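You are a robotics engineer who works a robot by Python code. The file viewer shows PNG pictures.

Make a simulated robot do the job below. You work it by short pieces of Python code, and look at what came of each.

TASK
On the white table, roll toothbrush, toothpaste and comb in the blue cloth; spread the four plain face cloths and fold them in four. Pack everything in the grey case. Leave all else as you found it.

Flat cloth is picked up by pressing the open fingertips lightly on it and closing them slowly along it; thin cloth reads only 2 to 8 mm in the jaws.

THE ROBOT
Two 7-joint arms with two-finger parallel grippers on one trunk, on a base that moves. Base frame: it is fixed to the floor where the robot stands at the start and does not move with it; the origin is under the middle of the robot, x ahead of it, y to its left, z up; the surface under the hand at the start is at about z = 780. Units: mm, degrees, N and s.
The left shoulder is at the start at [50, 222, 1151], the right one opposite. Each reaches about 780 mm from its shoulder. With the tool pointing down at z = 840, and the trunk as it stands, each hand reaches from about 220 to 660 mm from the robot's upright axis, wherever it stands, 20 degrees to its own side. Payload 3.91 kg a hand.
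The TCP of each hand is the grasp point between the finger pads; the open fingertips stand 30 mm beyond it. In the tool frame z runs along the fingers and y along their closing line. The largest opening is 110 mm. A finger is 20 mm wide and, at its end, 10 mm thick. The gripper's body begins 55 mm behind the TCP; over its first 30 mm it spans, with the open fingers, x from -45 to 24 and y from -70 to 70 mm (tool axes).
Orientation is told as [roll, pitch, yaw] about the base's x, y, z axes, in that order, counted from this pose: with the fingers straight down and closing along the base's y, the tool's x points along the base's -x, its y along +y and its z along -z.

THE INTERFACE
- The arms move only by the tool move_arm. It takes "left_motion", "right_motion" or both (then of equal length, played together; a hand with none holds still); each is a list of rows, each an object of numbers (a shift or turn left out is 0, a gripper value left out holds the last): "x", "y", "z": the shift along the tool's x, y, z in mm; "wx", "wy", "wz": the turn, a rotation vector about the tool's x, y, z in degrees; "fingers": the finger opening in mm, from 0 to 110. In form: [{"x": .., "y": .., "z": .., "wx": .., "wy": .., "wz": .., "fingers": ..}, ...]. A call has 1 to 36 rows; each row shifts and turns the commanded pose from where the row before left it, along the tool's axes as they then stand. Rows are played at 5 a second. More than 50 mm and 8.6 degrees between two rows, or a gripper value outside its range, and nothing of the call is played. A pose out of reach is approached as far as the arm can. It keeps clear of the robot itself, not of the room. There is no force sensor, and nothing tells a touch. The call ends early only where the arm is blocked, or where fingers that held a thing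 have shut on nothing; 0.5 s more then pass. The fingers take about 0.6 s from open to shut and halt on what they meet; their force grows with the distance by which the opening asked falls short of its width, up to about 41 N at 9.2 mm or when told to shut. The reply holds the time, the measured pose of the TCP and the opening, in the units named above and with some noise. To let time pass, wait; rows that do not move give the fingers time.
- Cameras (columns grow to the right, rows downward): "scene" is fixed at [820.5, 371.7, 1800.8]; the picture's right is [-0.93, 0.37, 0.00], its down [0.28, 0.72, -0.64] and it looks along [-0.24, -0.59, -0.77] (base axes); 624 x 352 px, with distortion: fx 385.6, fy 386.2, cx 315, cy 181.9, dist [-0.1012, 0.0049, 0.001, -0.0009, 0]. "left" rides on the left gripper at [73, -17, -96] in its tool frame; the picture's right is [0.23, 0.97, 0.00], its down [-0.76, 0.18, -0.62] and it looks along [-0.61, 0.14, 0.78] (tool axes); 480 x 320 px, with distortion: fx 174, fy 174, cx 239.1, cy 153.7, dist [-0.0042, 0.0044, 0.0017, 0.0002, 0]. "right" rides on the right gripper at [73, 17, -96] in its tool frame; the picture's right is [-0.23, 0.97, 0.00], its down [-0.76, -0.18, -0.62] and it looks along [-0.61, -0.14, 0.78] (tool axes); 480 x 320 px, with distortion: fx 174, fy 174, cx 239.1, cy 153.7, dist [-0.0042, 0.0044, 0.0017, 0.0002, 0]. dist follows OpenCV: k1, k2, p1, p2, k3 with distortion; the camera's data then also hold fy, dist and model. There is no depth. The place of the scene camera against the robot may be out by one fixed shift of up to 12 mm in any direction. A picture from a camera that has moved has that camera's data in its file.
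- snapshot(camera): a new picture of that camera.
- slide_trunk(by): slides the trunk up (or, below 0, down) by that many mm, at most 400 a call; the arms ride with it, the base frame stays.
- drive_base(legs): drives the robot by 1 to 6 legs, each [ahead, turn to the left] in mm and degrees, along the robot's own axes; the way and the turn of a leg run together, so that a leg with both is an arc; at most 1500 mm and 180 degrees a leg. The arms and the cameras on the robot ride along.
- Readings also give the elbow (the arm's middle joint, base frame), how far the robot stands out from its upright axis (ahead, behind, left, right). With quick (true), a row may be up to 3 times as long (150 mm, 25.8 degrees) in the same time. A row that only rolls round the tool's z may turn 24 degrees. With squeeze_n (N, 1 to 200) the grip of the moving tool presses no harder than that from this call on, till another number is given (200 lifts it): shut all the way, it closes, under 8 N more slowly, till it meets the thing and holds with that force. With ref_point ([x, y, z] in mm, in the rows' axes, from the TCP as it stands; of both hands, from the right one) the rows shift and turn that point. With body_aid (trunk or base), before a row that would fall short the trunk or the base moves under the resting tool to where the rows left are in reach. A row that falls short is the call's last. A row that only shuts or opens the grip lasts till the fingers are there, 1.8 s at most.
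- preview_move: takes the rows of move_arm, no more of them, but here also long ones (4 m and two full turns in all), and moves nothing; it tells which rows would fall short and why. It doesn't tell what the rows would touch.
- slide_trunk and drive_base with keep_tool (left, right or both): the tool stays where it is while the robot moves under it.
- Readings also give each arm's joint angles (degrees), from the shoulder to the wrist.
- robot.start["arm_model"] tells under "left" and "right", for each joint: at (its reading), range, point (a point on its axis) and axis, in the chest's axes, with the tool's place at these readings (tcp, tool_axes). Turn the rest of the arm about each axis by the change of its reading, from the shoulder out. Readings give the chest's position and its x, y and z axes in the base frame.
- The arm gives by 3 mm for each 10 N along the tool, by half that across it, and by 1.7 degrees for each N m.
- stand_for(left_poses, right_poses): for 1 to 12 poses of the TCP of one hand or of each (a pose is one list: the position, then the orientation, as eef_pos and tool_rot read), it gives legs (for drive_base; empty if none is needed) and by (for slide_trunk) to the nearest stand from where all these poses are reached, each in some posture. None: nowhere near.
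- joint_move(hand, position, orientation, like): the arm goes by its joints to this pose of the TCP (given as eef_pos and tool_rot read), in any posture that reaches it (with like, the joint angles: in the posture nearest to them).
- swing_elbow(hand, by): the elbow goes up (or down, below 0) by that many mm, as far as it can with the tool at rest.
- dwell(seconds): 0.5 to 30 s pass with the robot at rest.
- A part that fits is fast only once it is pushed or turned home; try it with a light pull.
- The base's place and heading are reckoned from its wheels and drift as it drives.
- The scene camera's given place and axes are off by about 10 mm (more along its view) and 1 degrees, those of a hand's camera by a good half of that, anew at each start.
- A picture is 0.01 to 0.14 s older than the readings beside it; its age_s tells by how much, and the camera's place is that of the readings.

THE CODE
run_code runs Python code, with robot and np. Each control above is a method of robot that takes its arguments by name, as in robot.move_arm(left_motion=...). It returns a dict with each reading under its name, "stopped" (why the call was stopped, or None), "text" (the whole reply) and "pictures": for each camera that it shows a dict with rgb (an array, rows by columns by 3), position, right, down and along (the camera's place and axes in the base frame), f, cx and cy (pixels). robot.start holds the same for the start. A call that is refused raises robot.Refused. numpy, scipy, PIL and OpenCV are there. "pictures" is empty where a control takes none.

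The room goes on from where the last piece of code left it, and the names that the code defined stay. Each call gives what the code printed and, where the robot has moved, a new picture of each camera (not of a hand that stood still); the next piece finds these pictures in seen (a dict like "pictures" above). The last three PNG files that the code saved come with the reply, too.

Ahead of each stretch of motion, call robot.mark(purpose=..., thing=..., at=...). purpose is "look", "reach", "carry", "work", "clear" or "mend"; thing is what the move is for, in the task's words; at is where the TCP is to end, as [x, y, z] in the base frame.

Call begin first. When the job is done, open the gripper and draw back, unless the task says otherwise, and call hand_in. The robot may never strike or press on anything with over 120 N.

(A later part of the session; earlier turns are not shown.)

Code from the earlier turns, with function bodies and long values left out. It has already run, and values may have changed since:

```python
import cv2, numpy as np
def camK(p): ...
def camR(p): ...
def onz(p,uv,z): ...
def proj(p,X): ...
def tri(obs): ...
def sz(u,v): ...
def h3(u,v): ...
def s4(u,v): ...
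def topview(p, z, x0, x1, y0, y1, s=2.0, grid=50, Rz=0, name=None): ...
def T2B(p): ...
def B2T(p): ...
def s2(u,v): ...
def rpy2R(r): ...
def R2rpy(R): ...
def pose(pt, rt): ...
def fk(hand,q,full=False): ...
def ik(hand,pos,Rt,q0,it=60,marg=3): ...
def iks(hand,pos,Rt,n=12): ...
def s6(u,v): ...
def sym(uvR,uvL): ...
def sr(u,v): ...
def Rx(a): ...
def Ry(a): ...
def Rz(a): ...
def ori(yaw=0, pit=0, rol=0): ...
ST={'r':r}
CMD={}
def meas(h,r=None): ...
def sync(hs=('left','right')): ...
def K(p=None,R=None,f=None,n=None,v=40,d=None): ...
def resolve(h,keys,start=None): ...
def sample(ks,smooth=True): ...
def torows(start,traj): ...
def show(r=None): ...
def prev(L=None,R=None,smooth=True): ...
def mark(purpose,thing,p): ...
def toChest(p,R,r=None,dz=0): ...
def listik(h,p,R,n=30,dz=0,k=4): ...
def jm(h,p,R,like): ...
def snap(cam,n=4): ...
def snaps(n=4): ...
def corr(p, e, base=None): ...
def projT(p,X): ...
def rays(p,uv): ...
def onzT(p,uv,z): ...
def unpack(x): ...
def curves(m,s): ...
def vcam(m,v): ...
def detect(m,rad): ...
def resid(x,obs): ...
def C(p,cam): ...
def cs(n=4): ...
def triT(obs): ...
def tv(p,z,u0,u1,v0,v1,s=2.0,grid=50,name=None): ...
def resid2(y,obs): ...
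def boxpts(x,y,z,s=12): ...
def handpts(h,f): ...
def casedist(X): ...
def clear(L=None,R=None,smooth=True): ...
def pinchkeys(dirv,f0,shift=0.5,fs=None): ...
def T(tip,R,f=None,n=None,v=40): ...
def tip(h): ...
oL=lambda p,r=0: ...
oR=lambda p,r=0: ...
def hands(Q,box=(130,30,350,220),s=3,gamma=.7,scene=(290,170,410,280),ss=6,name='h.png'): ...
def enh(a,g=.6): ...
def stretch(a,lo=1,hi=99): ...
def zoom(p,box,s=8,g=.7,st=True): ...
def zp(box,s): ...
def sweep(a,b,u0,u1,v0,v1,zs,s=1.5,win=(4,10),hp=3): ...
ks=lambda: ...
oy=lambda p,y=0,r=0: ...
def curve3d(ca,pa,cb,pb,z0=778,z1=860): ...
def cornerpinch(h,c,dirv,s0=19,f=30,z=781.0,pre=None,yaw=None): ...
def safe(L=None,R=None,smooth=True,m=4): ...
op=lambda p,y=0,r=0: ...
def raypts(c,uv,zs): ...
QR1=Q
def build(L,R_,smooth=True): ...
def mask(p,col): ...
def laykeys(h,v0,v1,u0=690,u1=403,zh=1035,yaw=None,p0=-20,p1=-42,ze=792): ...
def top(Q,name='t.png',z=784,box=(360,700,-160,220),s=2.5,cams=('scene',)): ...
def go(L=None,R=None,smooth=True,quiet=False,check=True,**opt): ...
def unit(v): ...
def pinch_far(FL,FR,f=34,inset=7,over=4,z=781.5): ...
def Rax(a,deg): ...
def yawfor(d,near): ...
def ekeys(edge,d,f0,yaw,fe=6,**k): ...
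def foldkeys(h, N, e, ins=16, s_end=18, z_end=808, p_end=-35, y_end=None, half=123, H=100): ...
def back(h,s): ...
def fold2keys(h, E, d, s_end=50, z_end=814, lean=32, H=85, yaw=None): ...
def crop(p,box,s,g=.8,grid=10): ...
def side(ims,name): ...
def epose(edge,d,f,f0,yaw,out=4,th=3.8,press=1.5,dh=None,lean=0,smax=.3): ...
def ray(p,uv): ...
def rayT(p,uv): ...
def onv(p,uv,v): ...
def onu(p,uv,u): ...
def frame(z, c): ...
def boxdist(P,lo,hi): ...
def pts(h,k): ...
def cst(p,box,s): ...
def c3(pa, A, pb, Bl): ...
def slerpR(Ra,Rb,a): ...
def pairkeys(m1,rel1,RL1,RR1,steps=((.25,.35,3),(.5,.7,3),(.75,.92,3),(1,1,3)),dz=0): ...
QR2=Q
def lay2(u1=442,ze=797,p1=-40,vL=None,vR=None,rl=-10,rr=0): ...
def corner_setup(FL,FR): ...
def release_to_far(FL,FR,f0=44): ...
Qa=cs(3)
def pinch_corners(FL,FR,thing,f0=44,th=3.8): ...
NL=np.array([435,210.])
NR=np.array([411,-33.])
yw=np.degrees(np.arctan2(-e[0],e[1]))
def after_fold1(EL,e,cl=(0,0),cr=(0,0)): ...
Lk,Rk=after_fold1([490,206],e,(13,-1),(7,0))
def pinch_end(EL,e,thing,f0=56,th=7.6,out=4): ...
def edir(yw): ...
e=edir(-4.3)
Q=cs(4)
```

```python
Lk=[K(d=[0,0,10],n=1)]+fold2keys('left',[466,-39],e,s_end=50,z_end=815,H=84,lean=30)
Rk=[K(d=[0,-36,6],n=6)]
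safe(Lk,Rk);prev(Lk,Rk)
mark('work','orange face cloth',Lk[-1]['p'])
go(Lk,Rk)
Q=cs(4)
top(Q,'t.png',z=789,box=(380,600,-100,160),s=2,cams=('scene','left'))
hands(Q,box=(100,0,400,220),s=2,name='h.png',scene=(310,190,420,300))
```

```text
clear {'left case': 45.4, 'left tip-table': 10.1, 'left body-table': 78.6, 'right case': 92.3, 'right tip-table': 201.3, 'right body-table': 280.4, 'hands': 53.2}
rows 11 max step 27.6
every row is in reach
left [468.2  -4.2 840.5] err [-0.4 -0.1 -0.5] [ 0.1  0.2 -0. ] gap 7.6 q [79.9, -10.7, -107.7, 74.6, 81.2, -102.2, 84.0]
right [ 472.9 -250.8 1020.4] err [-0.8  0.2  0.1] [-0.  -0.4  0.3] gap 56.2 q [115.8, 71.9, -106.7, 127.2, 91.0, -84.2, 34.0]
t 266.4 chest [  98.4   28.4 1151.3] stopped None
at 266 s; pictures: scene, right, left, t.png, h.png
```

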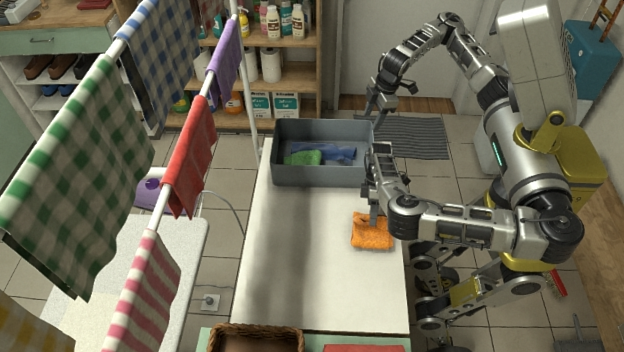

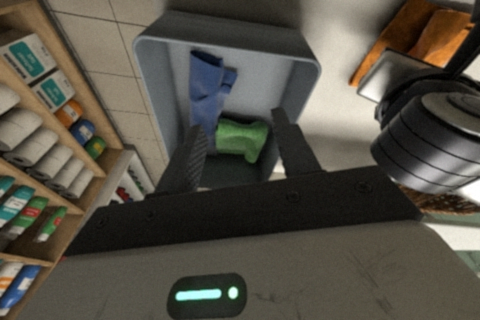

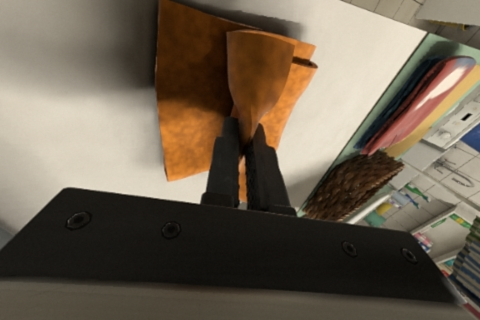

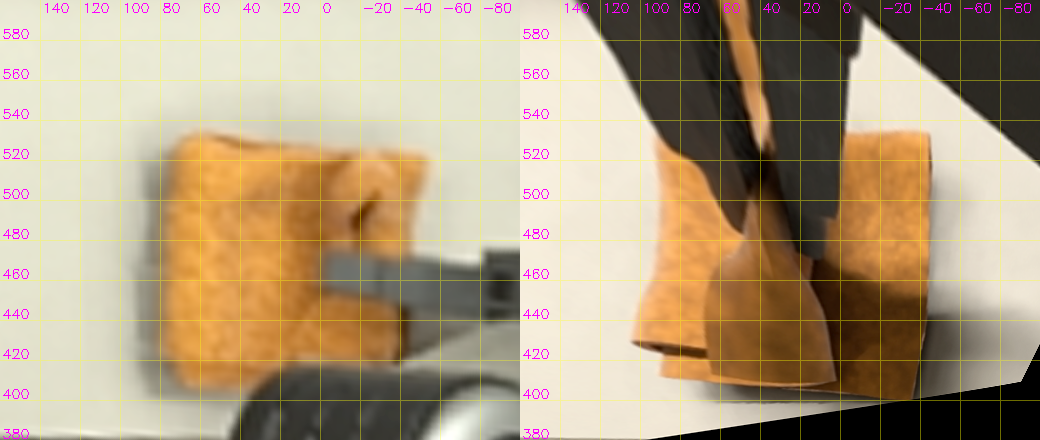

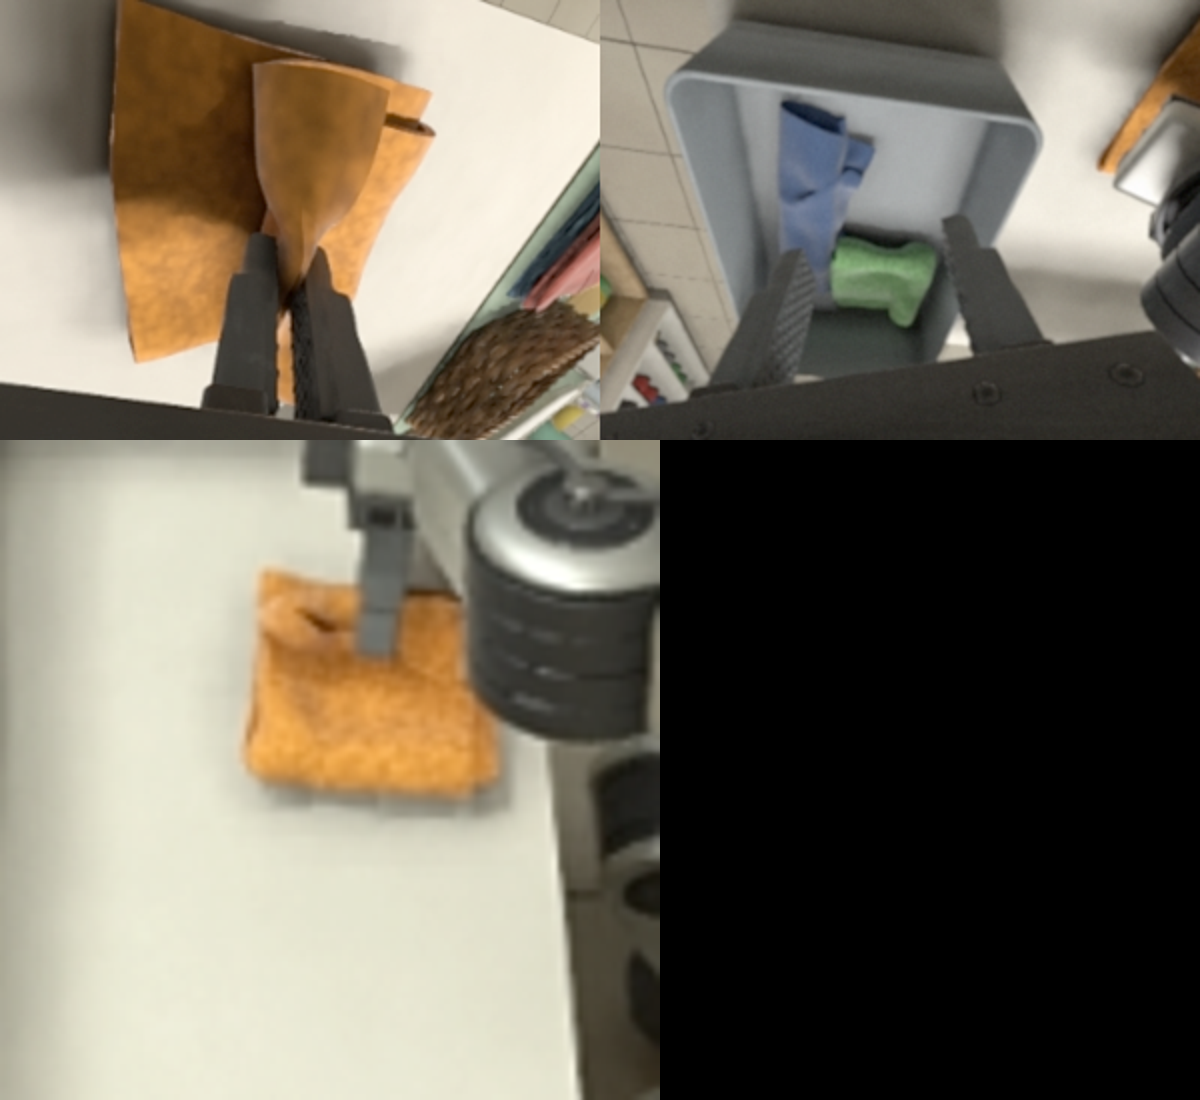

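```python
side([crop(Q['scene'],(140,0,260,240),5,grid=10)],'a.png')
side([crop(QR1['left'],(0,0,480,320),3,g=.6,grid=20)],'b.png')
side([crop(QR2['left'],(380,200,480,320),6,g=.5),crop(QR2['right'],(0,200,100,320),6,g=.5),crop(Qa['right'],(0,200,100,320),6,g=.5)],'c.png')
print(B2T(QR1['left']['position']))
```

```text
[ 445.76467652  220.80694355 1182.17850848]
at 266 s; pictures: a.png, b.png, c.png
```

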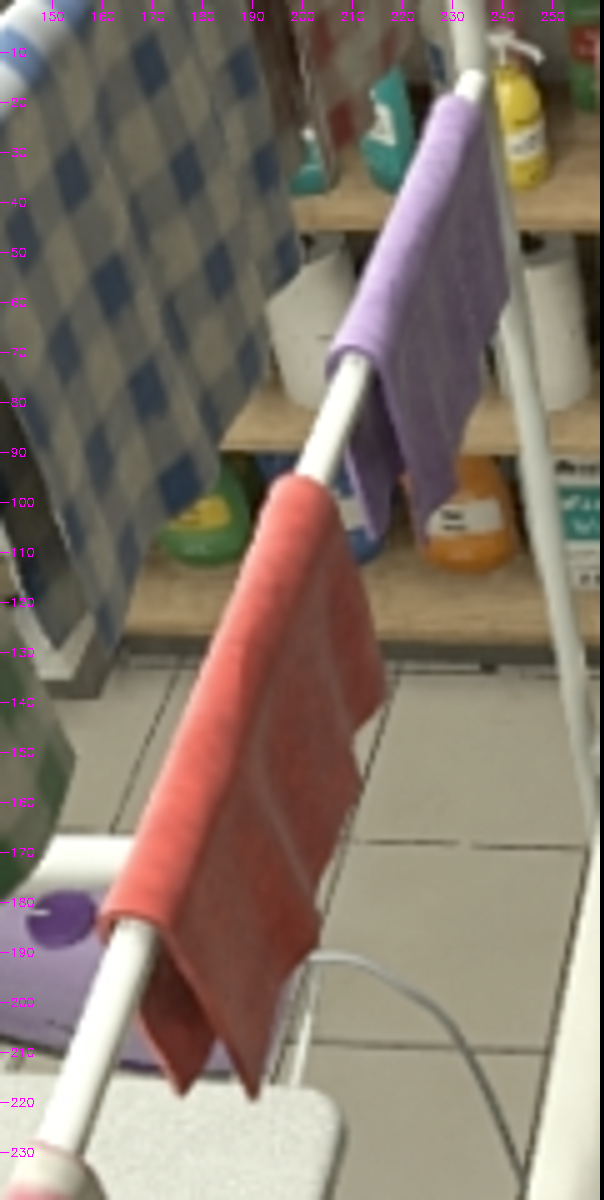

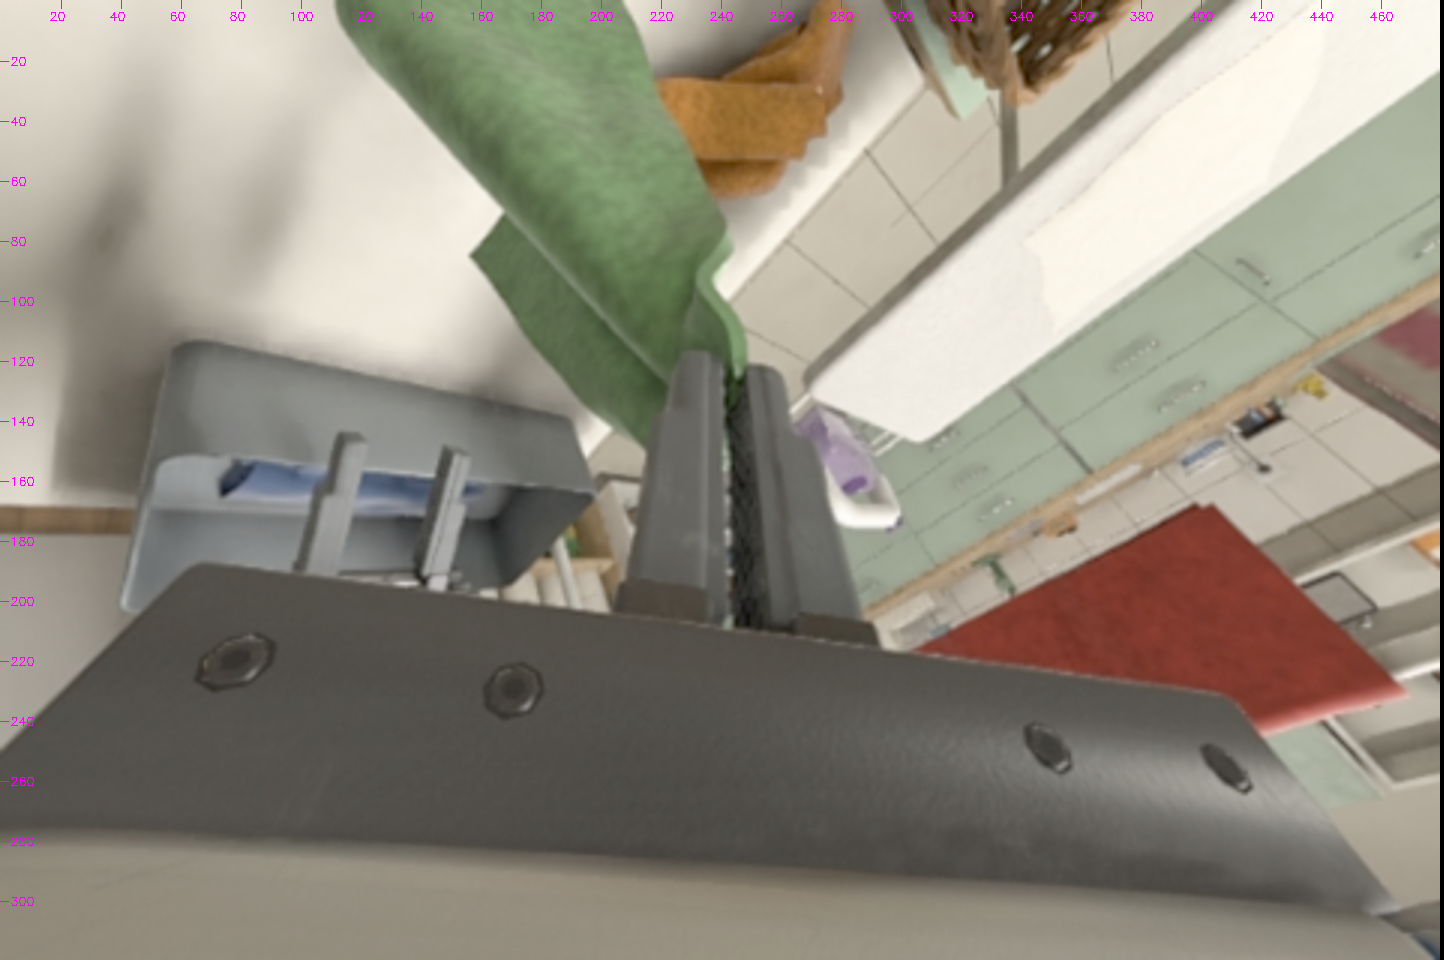

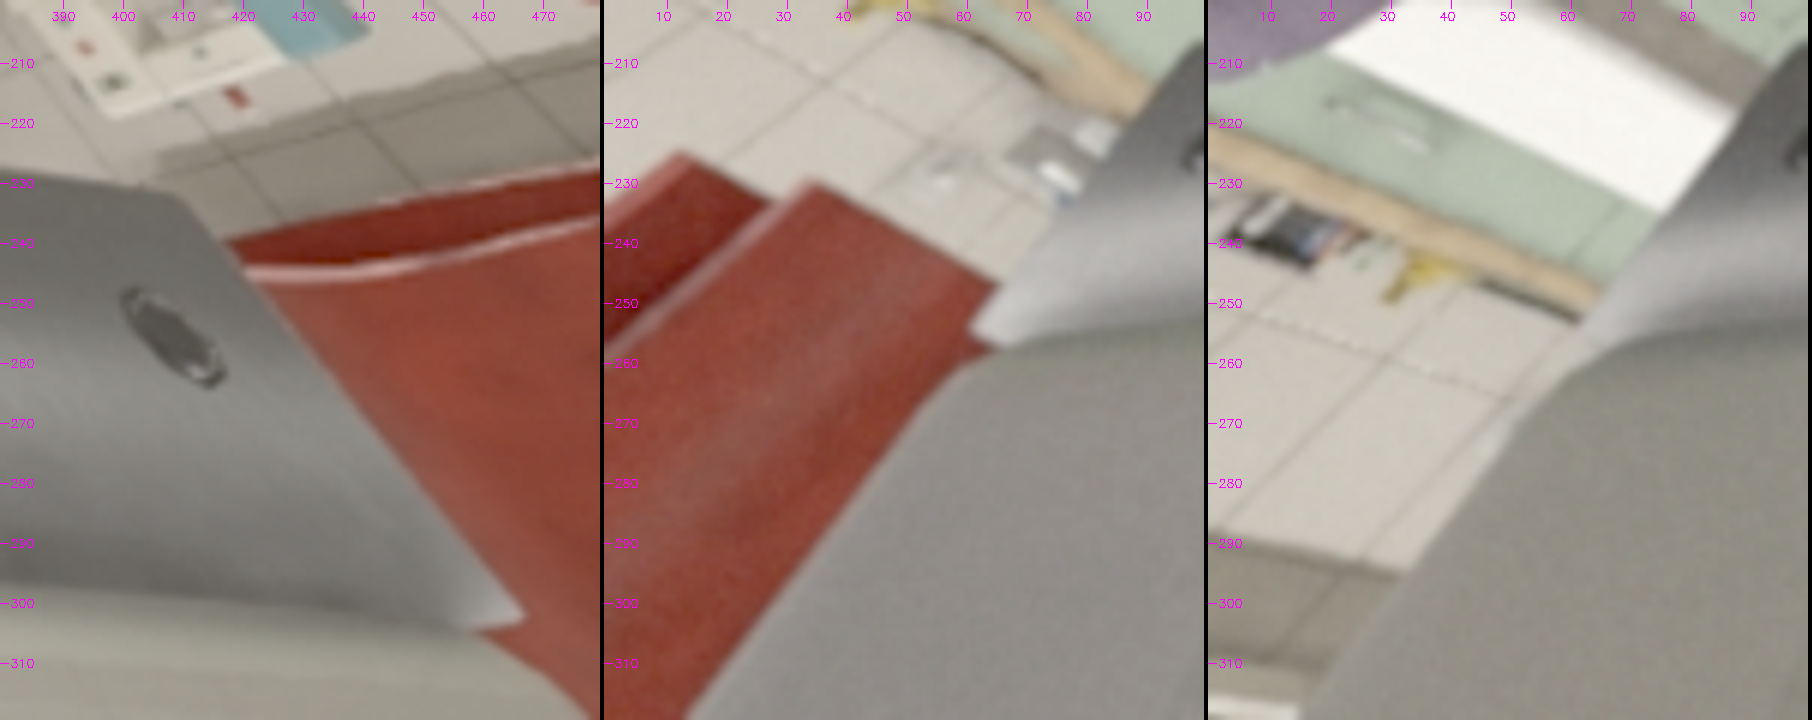

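```python
S=Q['scene']
print('red near-left',triT([(S,(190.3,220)),(QR1['left'],(404,168))]))
print('red far-left',triT([(S,(176,219)),(QR1['left'],(398.5,167.5))]))
print('red top-left',triT([(S,(166,181)),(QR1['left'],(468,230.5))]))
print('red near-right',triT([(S,(217,138)),(QR2['right'],(34,229))]))
o,d=rayT(QR2['right'],(12,224.5));print('far-right ray',[(o+d*(u-o[0])/d[0]).round() for u in(880,890,900,910)])
for nm,uv in (('purple near-left',(224.5,109)),('purple far-left',(215.5,108.5)),('purple near-right',(241,60)),('purple top-left',(210,68.5)),('purple top-right',(231.5,18.5)),('red top-right',(199.5,95)),('rail end',(234,14))):
    print(nm,[onzT(S,[uv],z)[0].round().tolist() for z in(1165,1175,1185,1195,1290,1300,1310)])
```

```text
red near-left (array([ 873.6,  249. , 1169.7]), [0.5, 0.5])
red far-left (array([ 905.5,  244.9, 1163.9]), [1.0, 1.0])
red top-left (array([ 887.5,  248.5, 1284.6]), [3.0, 3.0])
red near-right (array([ 871. ,   10.7, 1162.8]), [1.2, 1.2])
far-right ray [array([ 880.,   -2., 1167.]), array([ 890.,    2., 1167.]), array([ 900.,    6., 1168.]), array([ 910.,   10., 1168.])]
purple near-left [[872.0, -90.0, 1165.0], [868.0, -78.0, 1175.0], [864.0, -67.0, 1185.0], [860.0, -55.0, 1195.0], [820.0, 58.0, 1290.0], [816.0, 70.0, 1300.0], [811.0, 82.0, 1310.0]]
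purple far-left [[896.0, -92.0, 1165.0], [891.0, -80.0, 1175.0], [887.0, -68.0, 1185.0], [882.0, -56.0, 1195.0], [839.0, 57.0, 1290.0], [834.0, 69.0, 1300.0], [830.0, 80.0, 1310.0]]
purple near-right [[868.0, -310.0, 1165.0], [863.0, -295.0, 1175.0], [859.0, -280.0, 1185.0], [855.0, -264.0, 1195.0], [816.0, -119.0, 1290.0], [812.0, -103.0, 1300.0], [808.0, -88.0, 1310.0]]
purple top-left [[950.0, -267.0, 1165.0], [944.0, -252.0, 1175.0], [939.0, -237.0, 1185.0], [934.0, -223.0, 1195.0], [882.0, -84.0, 1290.0], [877.0, -69.0, 1300.0], [871.0, -54.0, 1310.0]]
purple top-right [[944.0, -560.0, 1165.0], [938.0, -541.0, 1175.0], [933.0, -521.0, 1185.0], [928.0, -502.0, 1195.0], [877.0, -319.0, 1290.0], [872.0, -299.0, 1300.0], [866.0, -280.0, 1310.0]]
red top-right [[951.0, -146.0, 1165.0], [945.0, -133.0, 1175.0], [940.0, -120.0, 1185.0], [934.0, -107.0, 1195.0], [883.0, 13.0, 1290.0], [877.0, 26.0, 1300.0], [872.0, 39.0, 1310.0]]
rail end [[941.0, -592.0, 1165.0], [936.0, -572.0, 1175.0], [930.0, -552.0, 1185.0], [925.0, -532.0, 1195.0], [875.0, -344.0, 1290.0], [870.0, -324.0, 1300.0], [864.0, -304.0, 1310.0]]
at 266 s; pictures: none, as the robot has not moved
```

```python
def track(h,keys,every=3,q0=None):
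    tr,n=build(keys if h=='left' else None,keys if h=='right' else None,True)
    q=np.array(q0 if q0 is not None else ST['r'][h+'_joint angles'],float)
    for i,(p,Rm,f) in enumerate(tr[h]):
        pc,Rc=toChest(p,Rm);q,er=ik(h,pc,Rc,q)
        if i%every==every-1 or i==n-1 or er>.01: print(i+1,(p+Rm[:,2]*30).round().astype(int).tolist(),q.round().astype(int).tolist(),round(er,3))
def railpose(corner,sg,ang=39,ins=21,az=45):
    # sg=+1: the cloth's left lower corner, -1: its right one; fingers point ahead, inward and up
    dg=np.array([0,-sg*np.cos(np.radians(az)),np.sin(np.radians(az))]);z=np.cos(np.radians(ang))*np.array([1.,0,0])+np.sin(np.radians(ang))*dg
    x=np.array([0,sg*np.sin(np.radians(az)),np.cos(np.radians(az))]);R=np.column_stack([x,np.cross(z,x),z])
    dc=unit(np.array([0,-sg,1.]))
    return np.array(corner,float)+dc*ins,R
PL,RLg=railpose([873,249,1168],1,ang=38);PR,RRg=railpose([871,11,1163],-1,ang=41)
e3=np.array([*e,0])
rel=[K(d=-e3*2+[0,0,3],f=42,n=3),K(d=back('left',30)+[0,0,6],n=3),T([490,40,905],op(-8,-8,15),44,n=3)]
app=[T([600,230,1010],op(-45,-55,-10),44,n=7),T(PL-RLg[:,2]*110,RLg,44,n=8)]
grip=[T(PL,RLg,44,n=4)]
hang=[T([790,225,1150],slerpR(RLg,op(-25,-90,-12),.3),n=4),T([715,200,1100],slerpR(RLg,op(-25,-90,-12),.75),n=5),T([700,192,1050],op(-25,-90,-12),n=4)]
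track('left',rel+app+grip+hang,2)
```

```text
2 [470, 10, 816] [80, -11, -108, 75, 81, -102, 84] 0.0
4 [469, 5, 824] [81, -12, -107, 74, 82, -103, 84] 0.0
6 [468, -6, 850] [83, -13, -104, 74, 84, -106, 84] 0.001
8 [480, 19, 886] [88, 0, -99, 91, 83, -101, 85] 0.0
10 [502, 64, 921] [93, 14, -98, 106, 78, -97, 79] 0.0
12 [530, 126, 952] [98, 30, -99, 120, 68, -91, 66] 0.0
14 [563, 189, 981] [102, 49, -101, 128, 58, -80, 47] 0.0
16 [599, 229, 1009] [103, 63, -102, 128, 53, -63, 26] 0.0
18 [623, 245, 1027] [103, 63, -104, 128, 39, -63, 21] 0.0
20 [649, 258, 1045] [101, 63, -107, 127, 22, -61, 16] 0.0
22 [676, 269, 1063] [99, 63, -109, 123, 5, -57, 14] 0.0
24 [704, 277, 1080] [96, 63, -110, 116, -14, -51, 14] 0.0
26 [731, 282, 1098] [93, 61, -110, 107, -36, -46, 18] 0.0
28 [756, 284, 1114] [89, 58, -109, 95, -60, -42, 28] 0.0
30 [779, 283, 1130] [89, 53, -110, 79, -85, -45, 42] 0.0
32 [822, 271, 1154] [90, 43, -111, 63, -93, -45, 52] 0.0
34 [867, 241, 1179] [91, 31, -111, 46, -95, -43, 60] 0.0
36 [858, 231, 1176] [92, 37, -104, 63, -78, -29, 42] 0.0
38 [808, 227, 1158] [100, 47, -108, 88, -28, -29, 3] 0.0
40 [773, 221, 1141] [114, 47, -120, 99, 6, -35, -9] 0.0
42 [744, 212, 1125] [124, 44, -126, 104, 35, -38, -15] 0.0
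44 [722, 203, 1109] [131, 40, -130, 102, 63, -40, -24] 0.0
46 [711, 197, 1089] [131, 37, -129, 95, 88, -43, -35] 0.0
48 [703, 193, 1064] [126, 35, -126, 87, 104, -50, -42] 0.0
49 [700, 192, 1050] [123, 34, -124, 82, 110, -54, -45] 0.0
at 266 s; pictures: none, as the robot has not moved
```

```python
e=edir(-3)
hR,dnR,cR=ekeys([470,79],e,58,-3,th=14.6,out=6,fe=16,smax=.45);hR['p']=hR['p']+[0,0,18];hR['n']=7
mark('clear','orange face cloth',rel[-1]['p'])
safe(rel,None);go(rel,None,quiet=True)
Rk=[K(n=3),T([470,-100,930],op(-8,6,0),58,n=6),hR]
safe(app,Rk);prev(app,Rk)
mark('reach','orange face cloth',hR['p'])
go(app,Rk)
Q=cs(6)
top(Q,'t.png',z=790,box=(370,600,-130,160),s=2.2,cams=('scene','right'))
side([crop(Q['left'],(60,0,420,220),3,g=.6,grid=20),crop(Q['right'],(90,0,330,200),3,grid=20)],'a.png')
```

```text
clear {'left case': 44.4, 'left tip-table': 22.5, 'left body-table': 80.5, 'hands': 28.3}
clear {'left case': 179.5, 'left tip-table': 129.2, 'left body-table': 191.2, 'right case': 42.3, 'right tip-table': 41.0, 'right body-table': 120.4, 'hands': 157.7}
rows 23 max step 41.1
every row is in reach
left [ 762.7  293.7 1122. ] err [ 0.1 -1.4  0.1] [-0.  -0.1 -0.1] gap 44.6 q [89.3, 49.9, -111.5, 73.6, -91.1, -47.4, 45.7]
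right [468.2  61.6 858.4] err [-0.9 -0.  -0. ] [ 0.1 -0.2  0.1] gap 56.2 q [90.2, -1.8, -110.5, 87.6, 91.3, -81.5, 91.6]
t 274.0 chest [  98.5   28.1 1150.7] stopped None
at 274 s; pictures: scene, right, left, t.png, a.png
```

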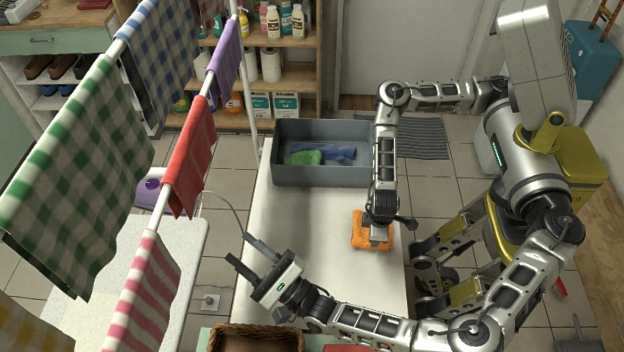

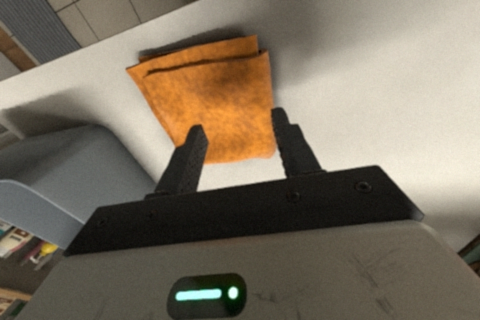

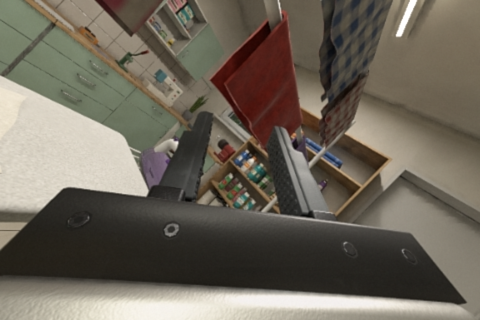

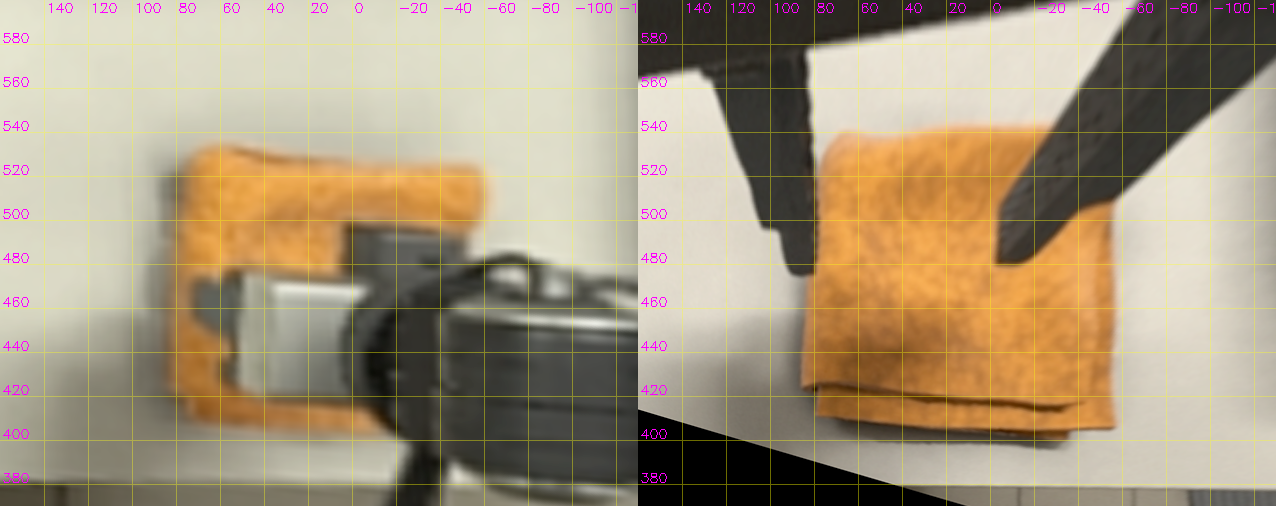

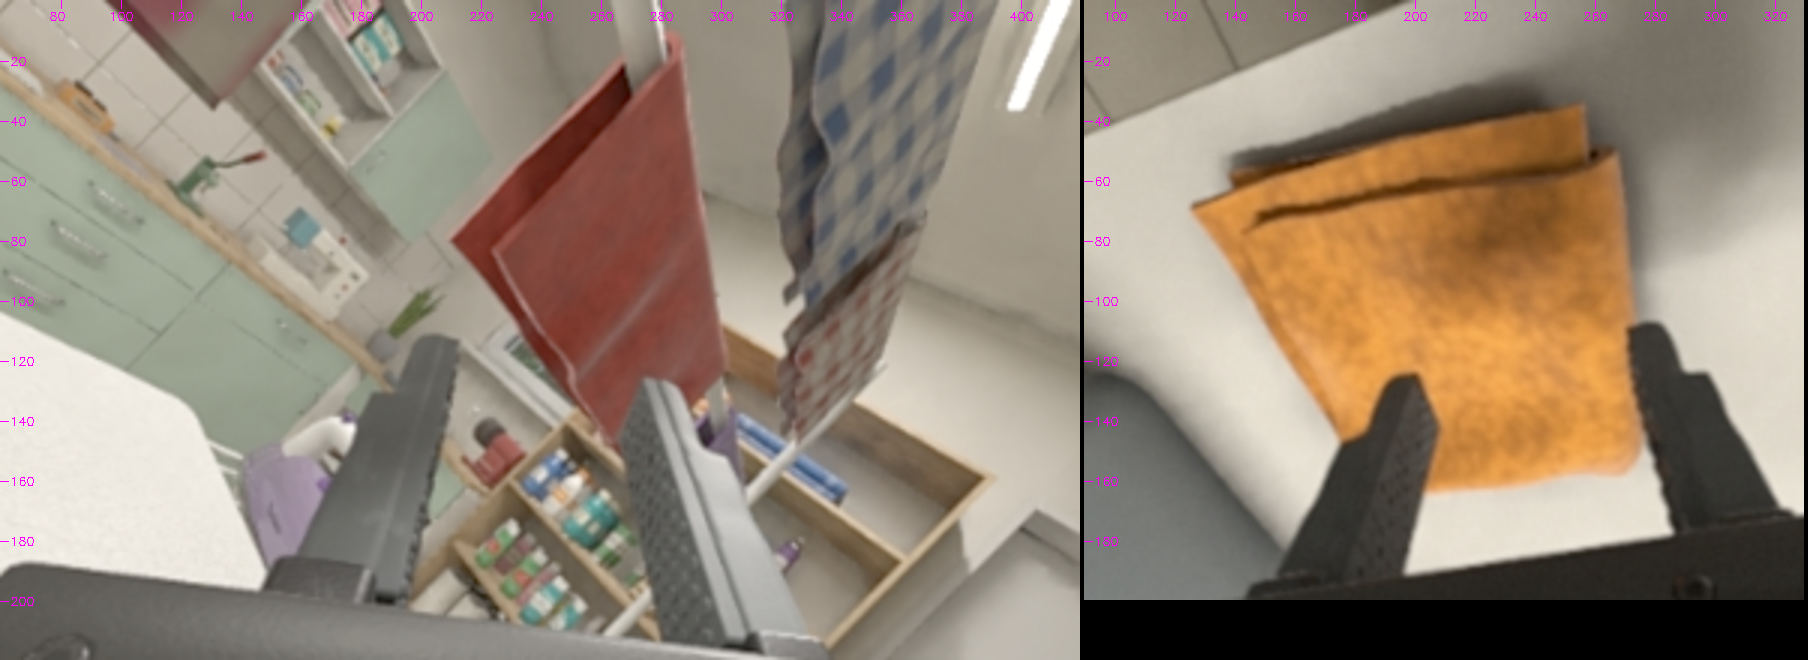

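```python
QL_red=Q
def pinch_packet(E,e,thing,f0=56):
    sync(('right',));yw=np.degrees(np.arctan2(-e[0],e[1]))
    _,dn,cl=ekeys(E,e,f0,yw,th=14.6,out=6,fe=16,smax=.45);dn['n']=4
    safe(None,[dn]);mark('reach',thing,dn['p']);go(None,[dn])
    mark('work',thing,cl[-2]['p']);go(None,cl,smooth=False)
pinch_packet([469,81],edir(-3.5),'orange face cloth')
Q=cs(3)
side([crop(Q['right'],(100,0,360,200),4,grid=20),crop(Q['scene'],(330,190,420,280),8)],'a.png')
```

```text
clear {'right case': 169.8, 'right tip-table': -1.0, 'right body-table': 78.0, 'hands': 191.3}
left [ 762.5  293.9 1122.1] err [-0.1 -1.2  0.2] [-0.1  0.   0. ] gap 44.6 q [89.3, 50.0, -111.4, 73.7, -91.0, -47.3, 45.5]
right [469.2  64.8 817.6] err [ 1.2 -0.   1.2] [-0.2 -0.3  0.1] gap 56.2 q [85.2, -4.1, -113.4, 82.8, 87.9, -79.1, 91.3]
t 275.2 chest [  98.3   28.2 1150.7] stopped None
left [ 762.5  293.9 1122. ] err [-0.1 -1.2  0.1] [-0.1  0.   0. ] gap 44.6 q [90.8, 49.7, -113.4, 73.9, -89.8, -47.9, 45.5]
right [467.4  51.6 817.4] err [ 0.2 -0.1  1.1] [-0.3 -0.2 -0.3] gap 14.8 q [85.2, -12.0, -117.6, 73.6, 92.6, -90.2, 89.5]
t 277.9 chest [  98.3   28.2 1148.6] stopped None
at 278 s; pictures: scene, right, a.png
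```

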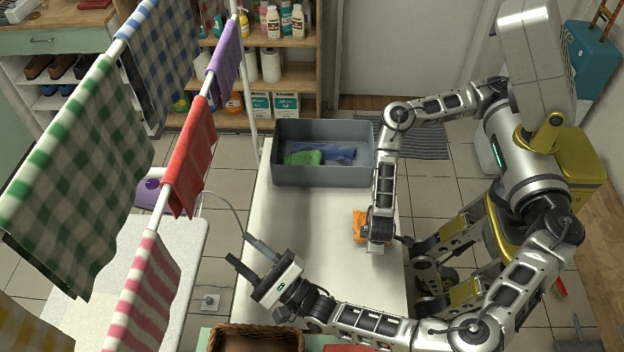

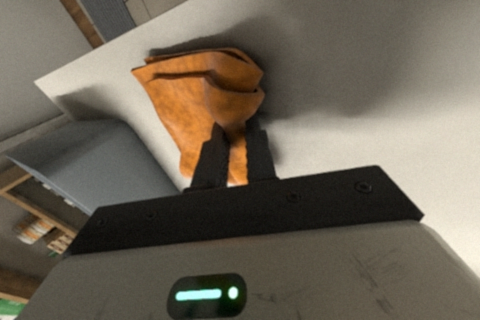

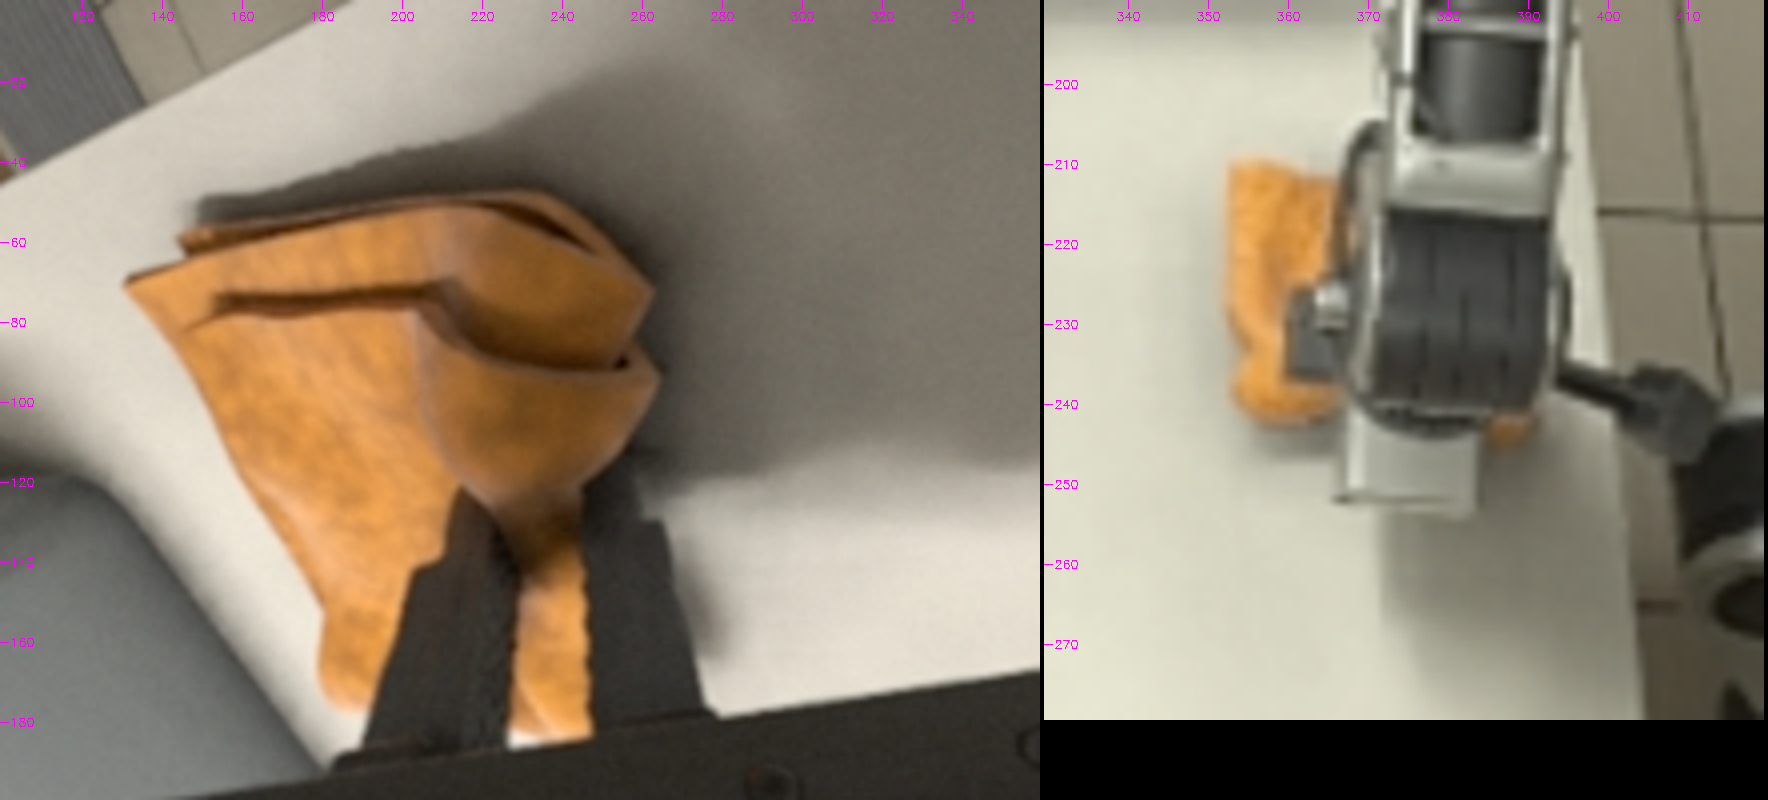

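```python
Rk=[K(d=[0,-4,14],n=2),T([473,5,865],op(-4,4,-24),n=3),T([520,-60,975],op(-16,42,-14),n=5),T([565,-160,1008],op(-28,78,-3),n=5),T([585,-222,995],op(-30,90),n=3)]
safe(None,Rk);prev(None,Rk)
mark('carry','orange face cloth',T([530,-227,815],op(-5,90))['p'])
go(None,Rk)
Q=cs(3)
side([crop(Q['right'],(100,0,380,220),3,grid=20),crop(Q['scene'],(260,90,400,200),7,grid=10)],'a.png')
```

```text
clear {'right case': 108.7, 'right tip-table': 6.5, 'right body-table': 64.6, 'hands': 159.8}
rows 18 max step 30.4
every row is in reach
left [ 762.8  294.2 1121.9] err [ 0.1 -0.9 -0. ] [-0.1  0.   0. ] gap 44.6 q [90.6, 49.7, -113.5, 73.7, -89.9, -48.1, 45.5]
right [ 569.8 -222.6 1020.8] err [-0.2 -0.6 -0.2] [ 0.   0.1 -0.5] gap 11.5 q [113.8, 60.9, -110.9, 119.1, 73.8, -68.8, -28.2]
t 282.1 chest [  98.5   28.3 1150.4] stopped None
at 282 s; pictures: scene, right, a.png
```

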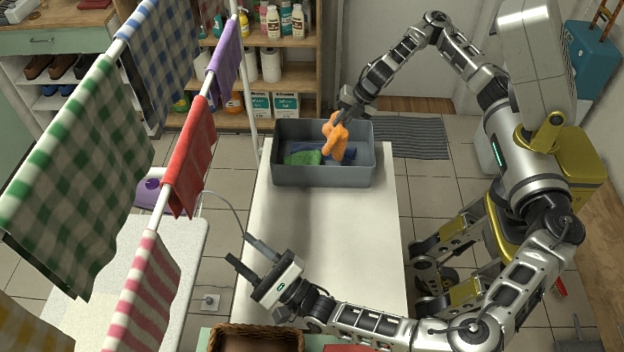

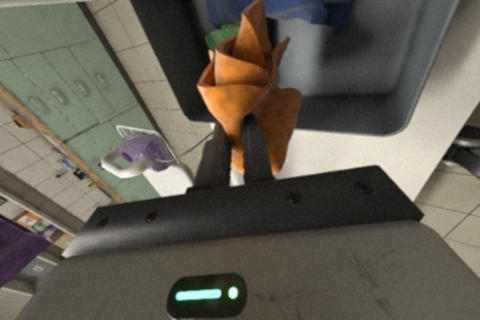

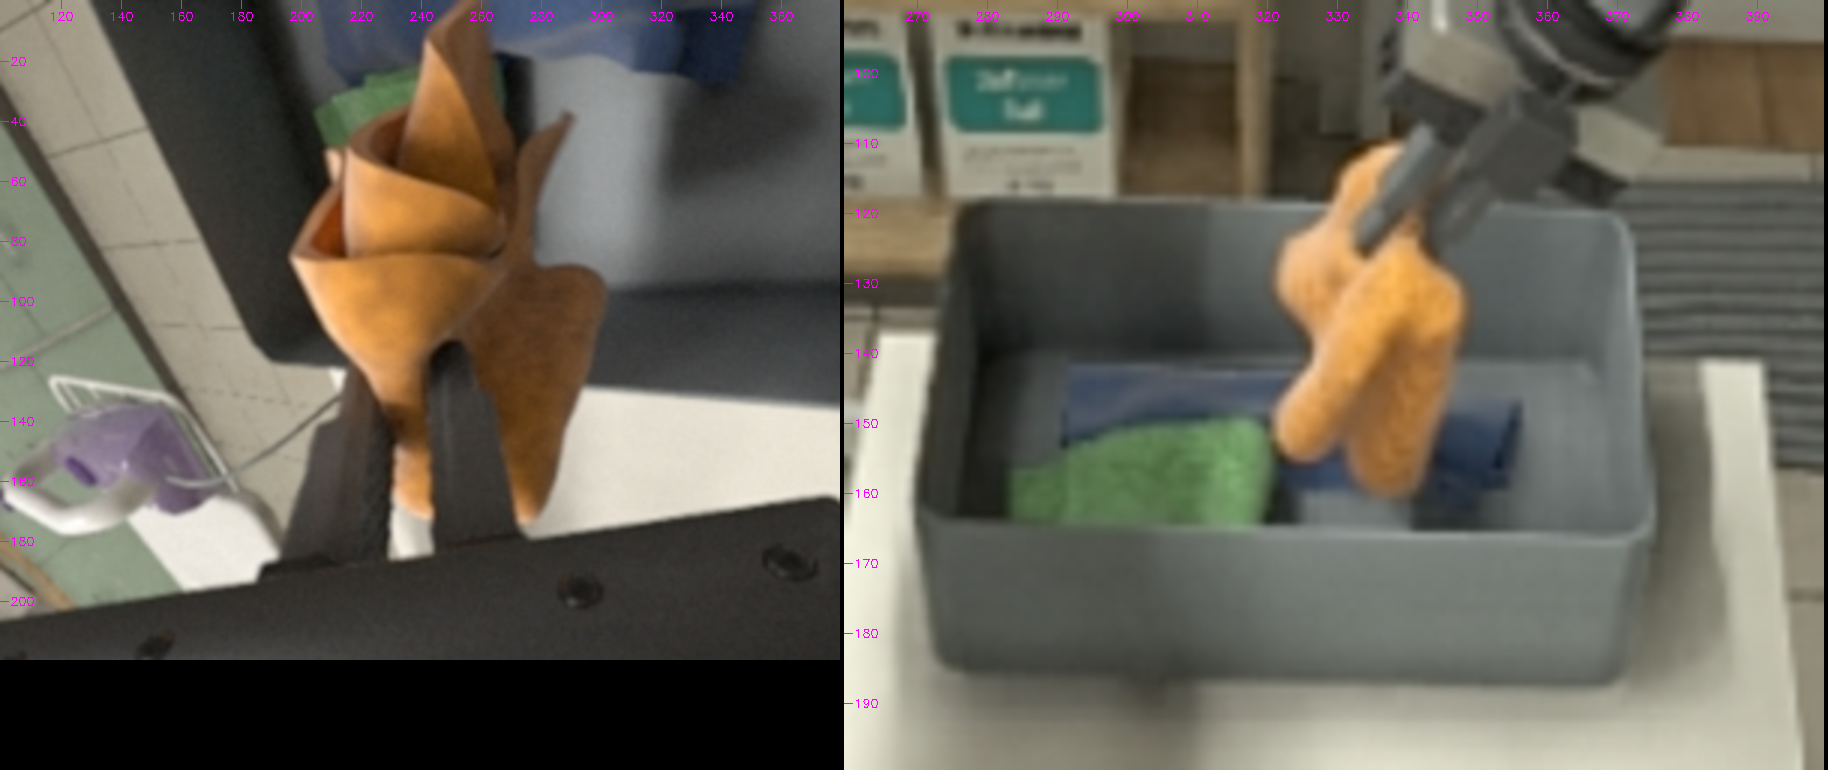

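```python
print(onv(Q['scene'],(338,159),-168),onv(Q['scene'],(324,154),-168))
vc=-228
Rk=[T([610,vc,945],op(-32,90),n=3),T([618,vc,892],op(-34,90),n=3),T([600,vc,856],op(-32,90),n=2),T([566,vc,828],op(-22,90),n=3),T([534,vc,815],op(-8,90),n=3)]
safe(None,Rk);prev(None,Rk)
go(None,Rk)
Q=cs(4)
side([crop(Q['right'],(100,0,380,220),3,grid=20),crop(Q['scene'],(260,90,400,200),7,grid=10)],'a.png')
```

```text
[ 575.7 -168.   906.2] [ 619.8 -168.   927.1]
clear {'right case': 7.1, 'right tip-table': 32.8, 'right body-table': 105.5, 'hands': 469.2}
rows 14 max step 20.2
every row is in reach
left [ 762.7  294.  1121.9] err [ 0.  -1.1 -0. ] [-0.1  0.   0. ] gap 44.6 q [90.4, 49.6, -113.5, 73.7, -89.9, -48.3, 45.5]
right [ 529.7 -228.6  844.6] err [-0.1 -0.6 -0.1] [-0.1  0.1 -0.1] gap 11.2 q [95.8, 53.6, -120.9, 107.8, 77.6, -59.6, -32.5]
t 286.0 chest [  98.5   28.3 1151.4] stopped None
at 286 s; pictures: scene, right, a.png
```

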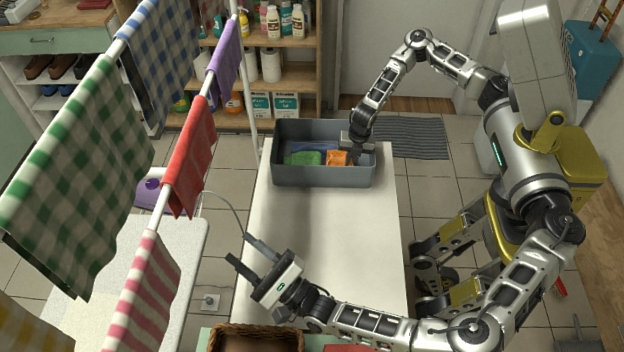

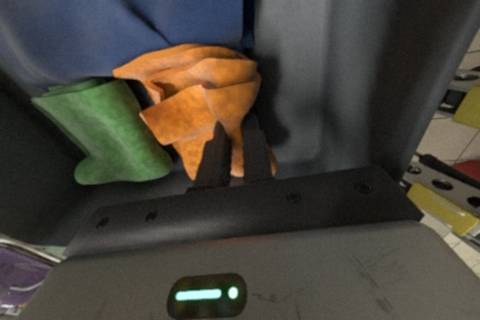

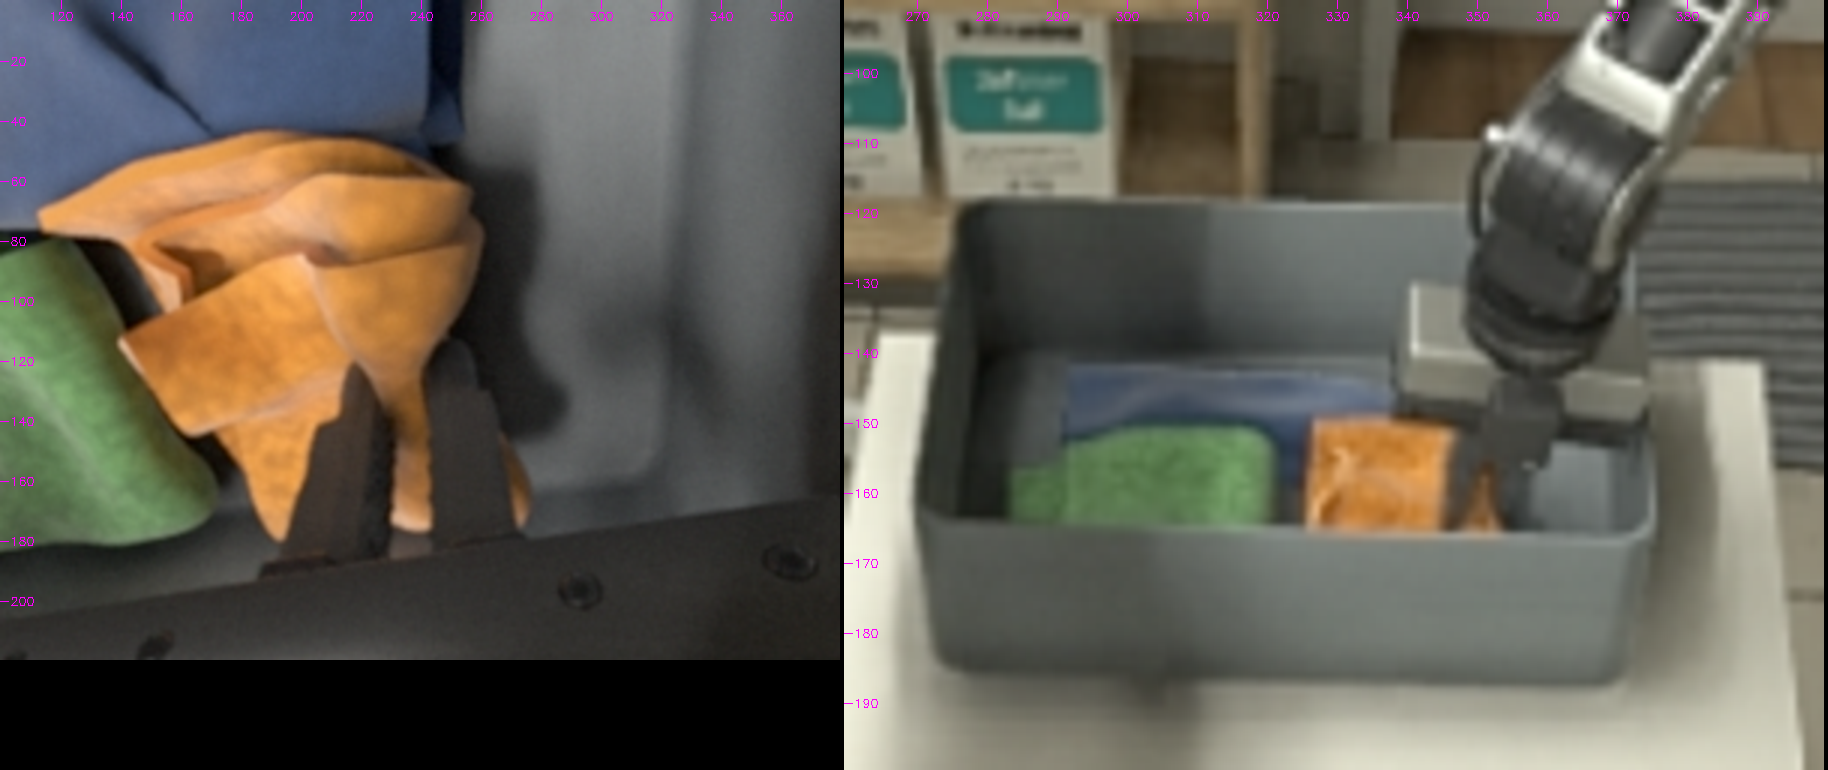

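```python
Rk=[K(d=[0,0,2],f=46,n=3),K(d=[-2,0,50],n=3),T([545,-215,950],op(-14,88),44,n=4)]
safe(None,Rk)
mark('clear','orange face cloth',Rk[-1]['p'])
go(None,Rk)
Q=cs(6)
top(Q,'t.png',z=800,box=(440,800,-380,-140),s=2.5,cams=('scene','right'))
side([crop(Q['right'],(100,0,380,220),4,grid=20),crop(Q['scene'],(290,120,380,180),8,grid=10)],'a.png')
```

```text
clear {'right case': 7.2, 'right tip-table': 32.4, 'right body-table': 111.5, 'hands': 467.1}
left [ 762.8  293.9 1121.9] err [ 0.1 -1.2 -0. ] [-0.1  0.   0. ] gap 44.6 q [90.6, 49.7, -113.5, 73.8, -89.8, -48.1, 45.5]
right [ 537.  -215.6  978.9] err [-0.7 -0.6 -0.2] [0.1 0.2 0. ] gap 43.2 q [112.8, 57.2, -114.9, 115.6, 87.0, -72.1, -30.6]
t 288.7 chest [  98.5   28.2 1149.7] stopped None
at 289 s; pictures: scene, right, t.png, a.png
```

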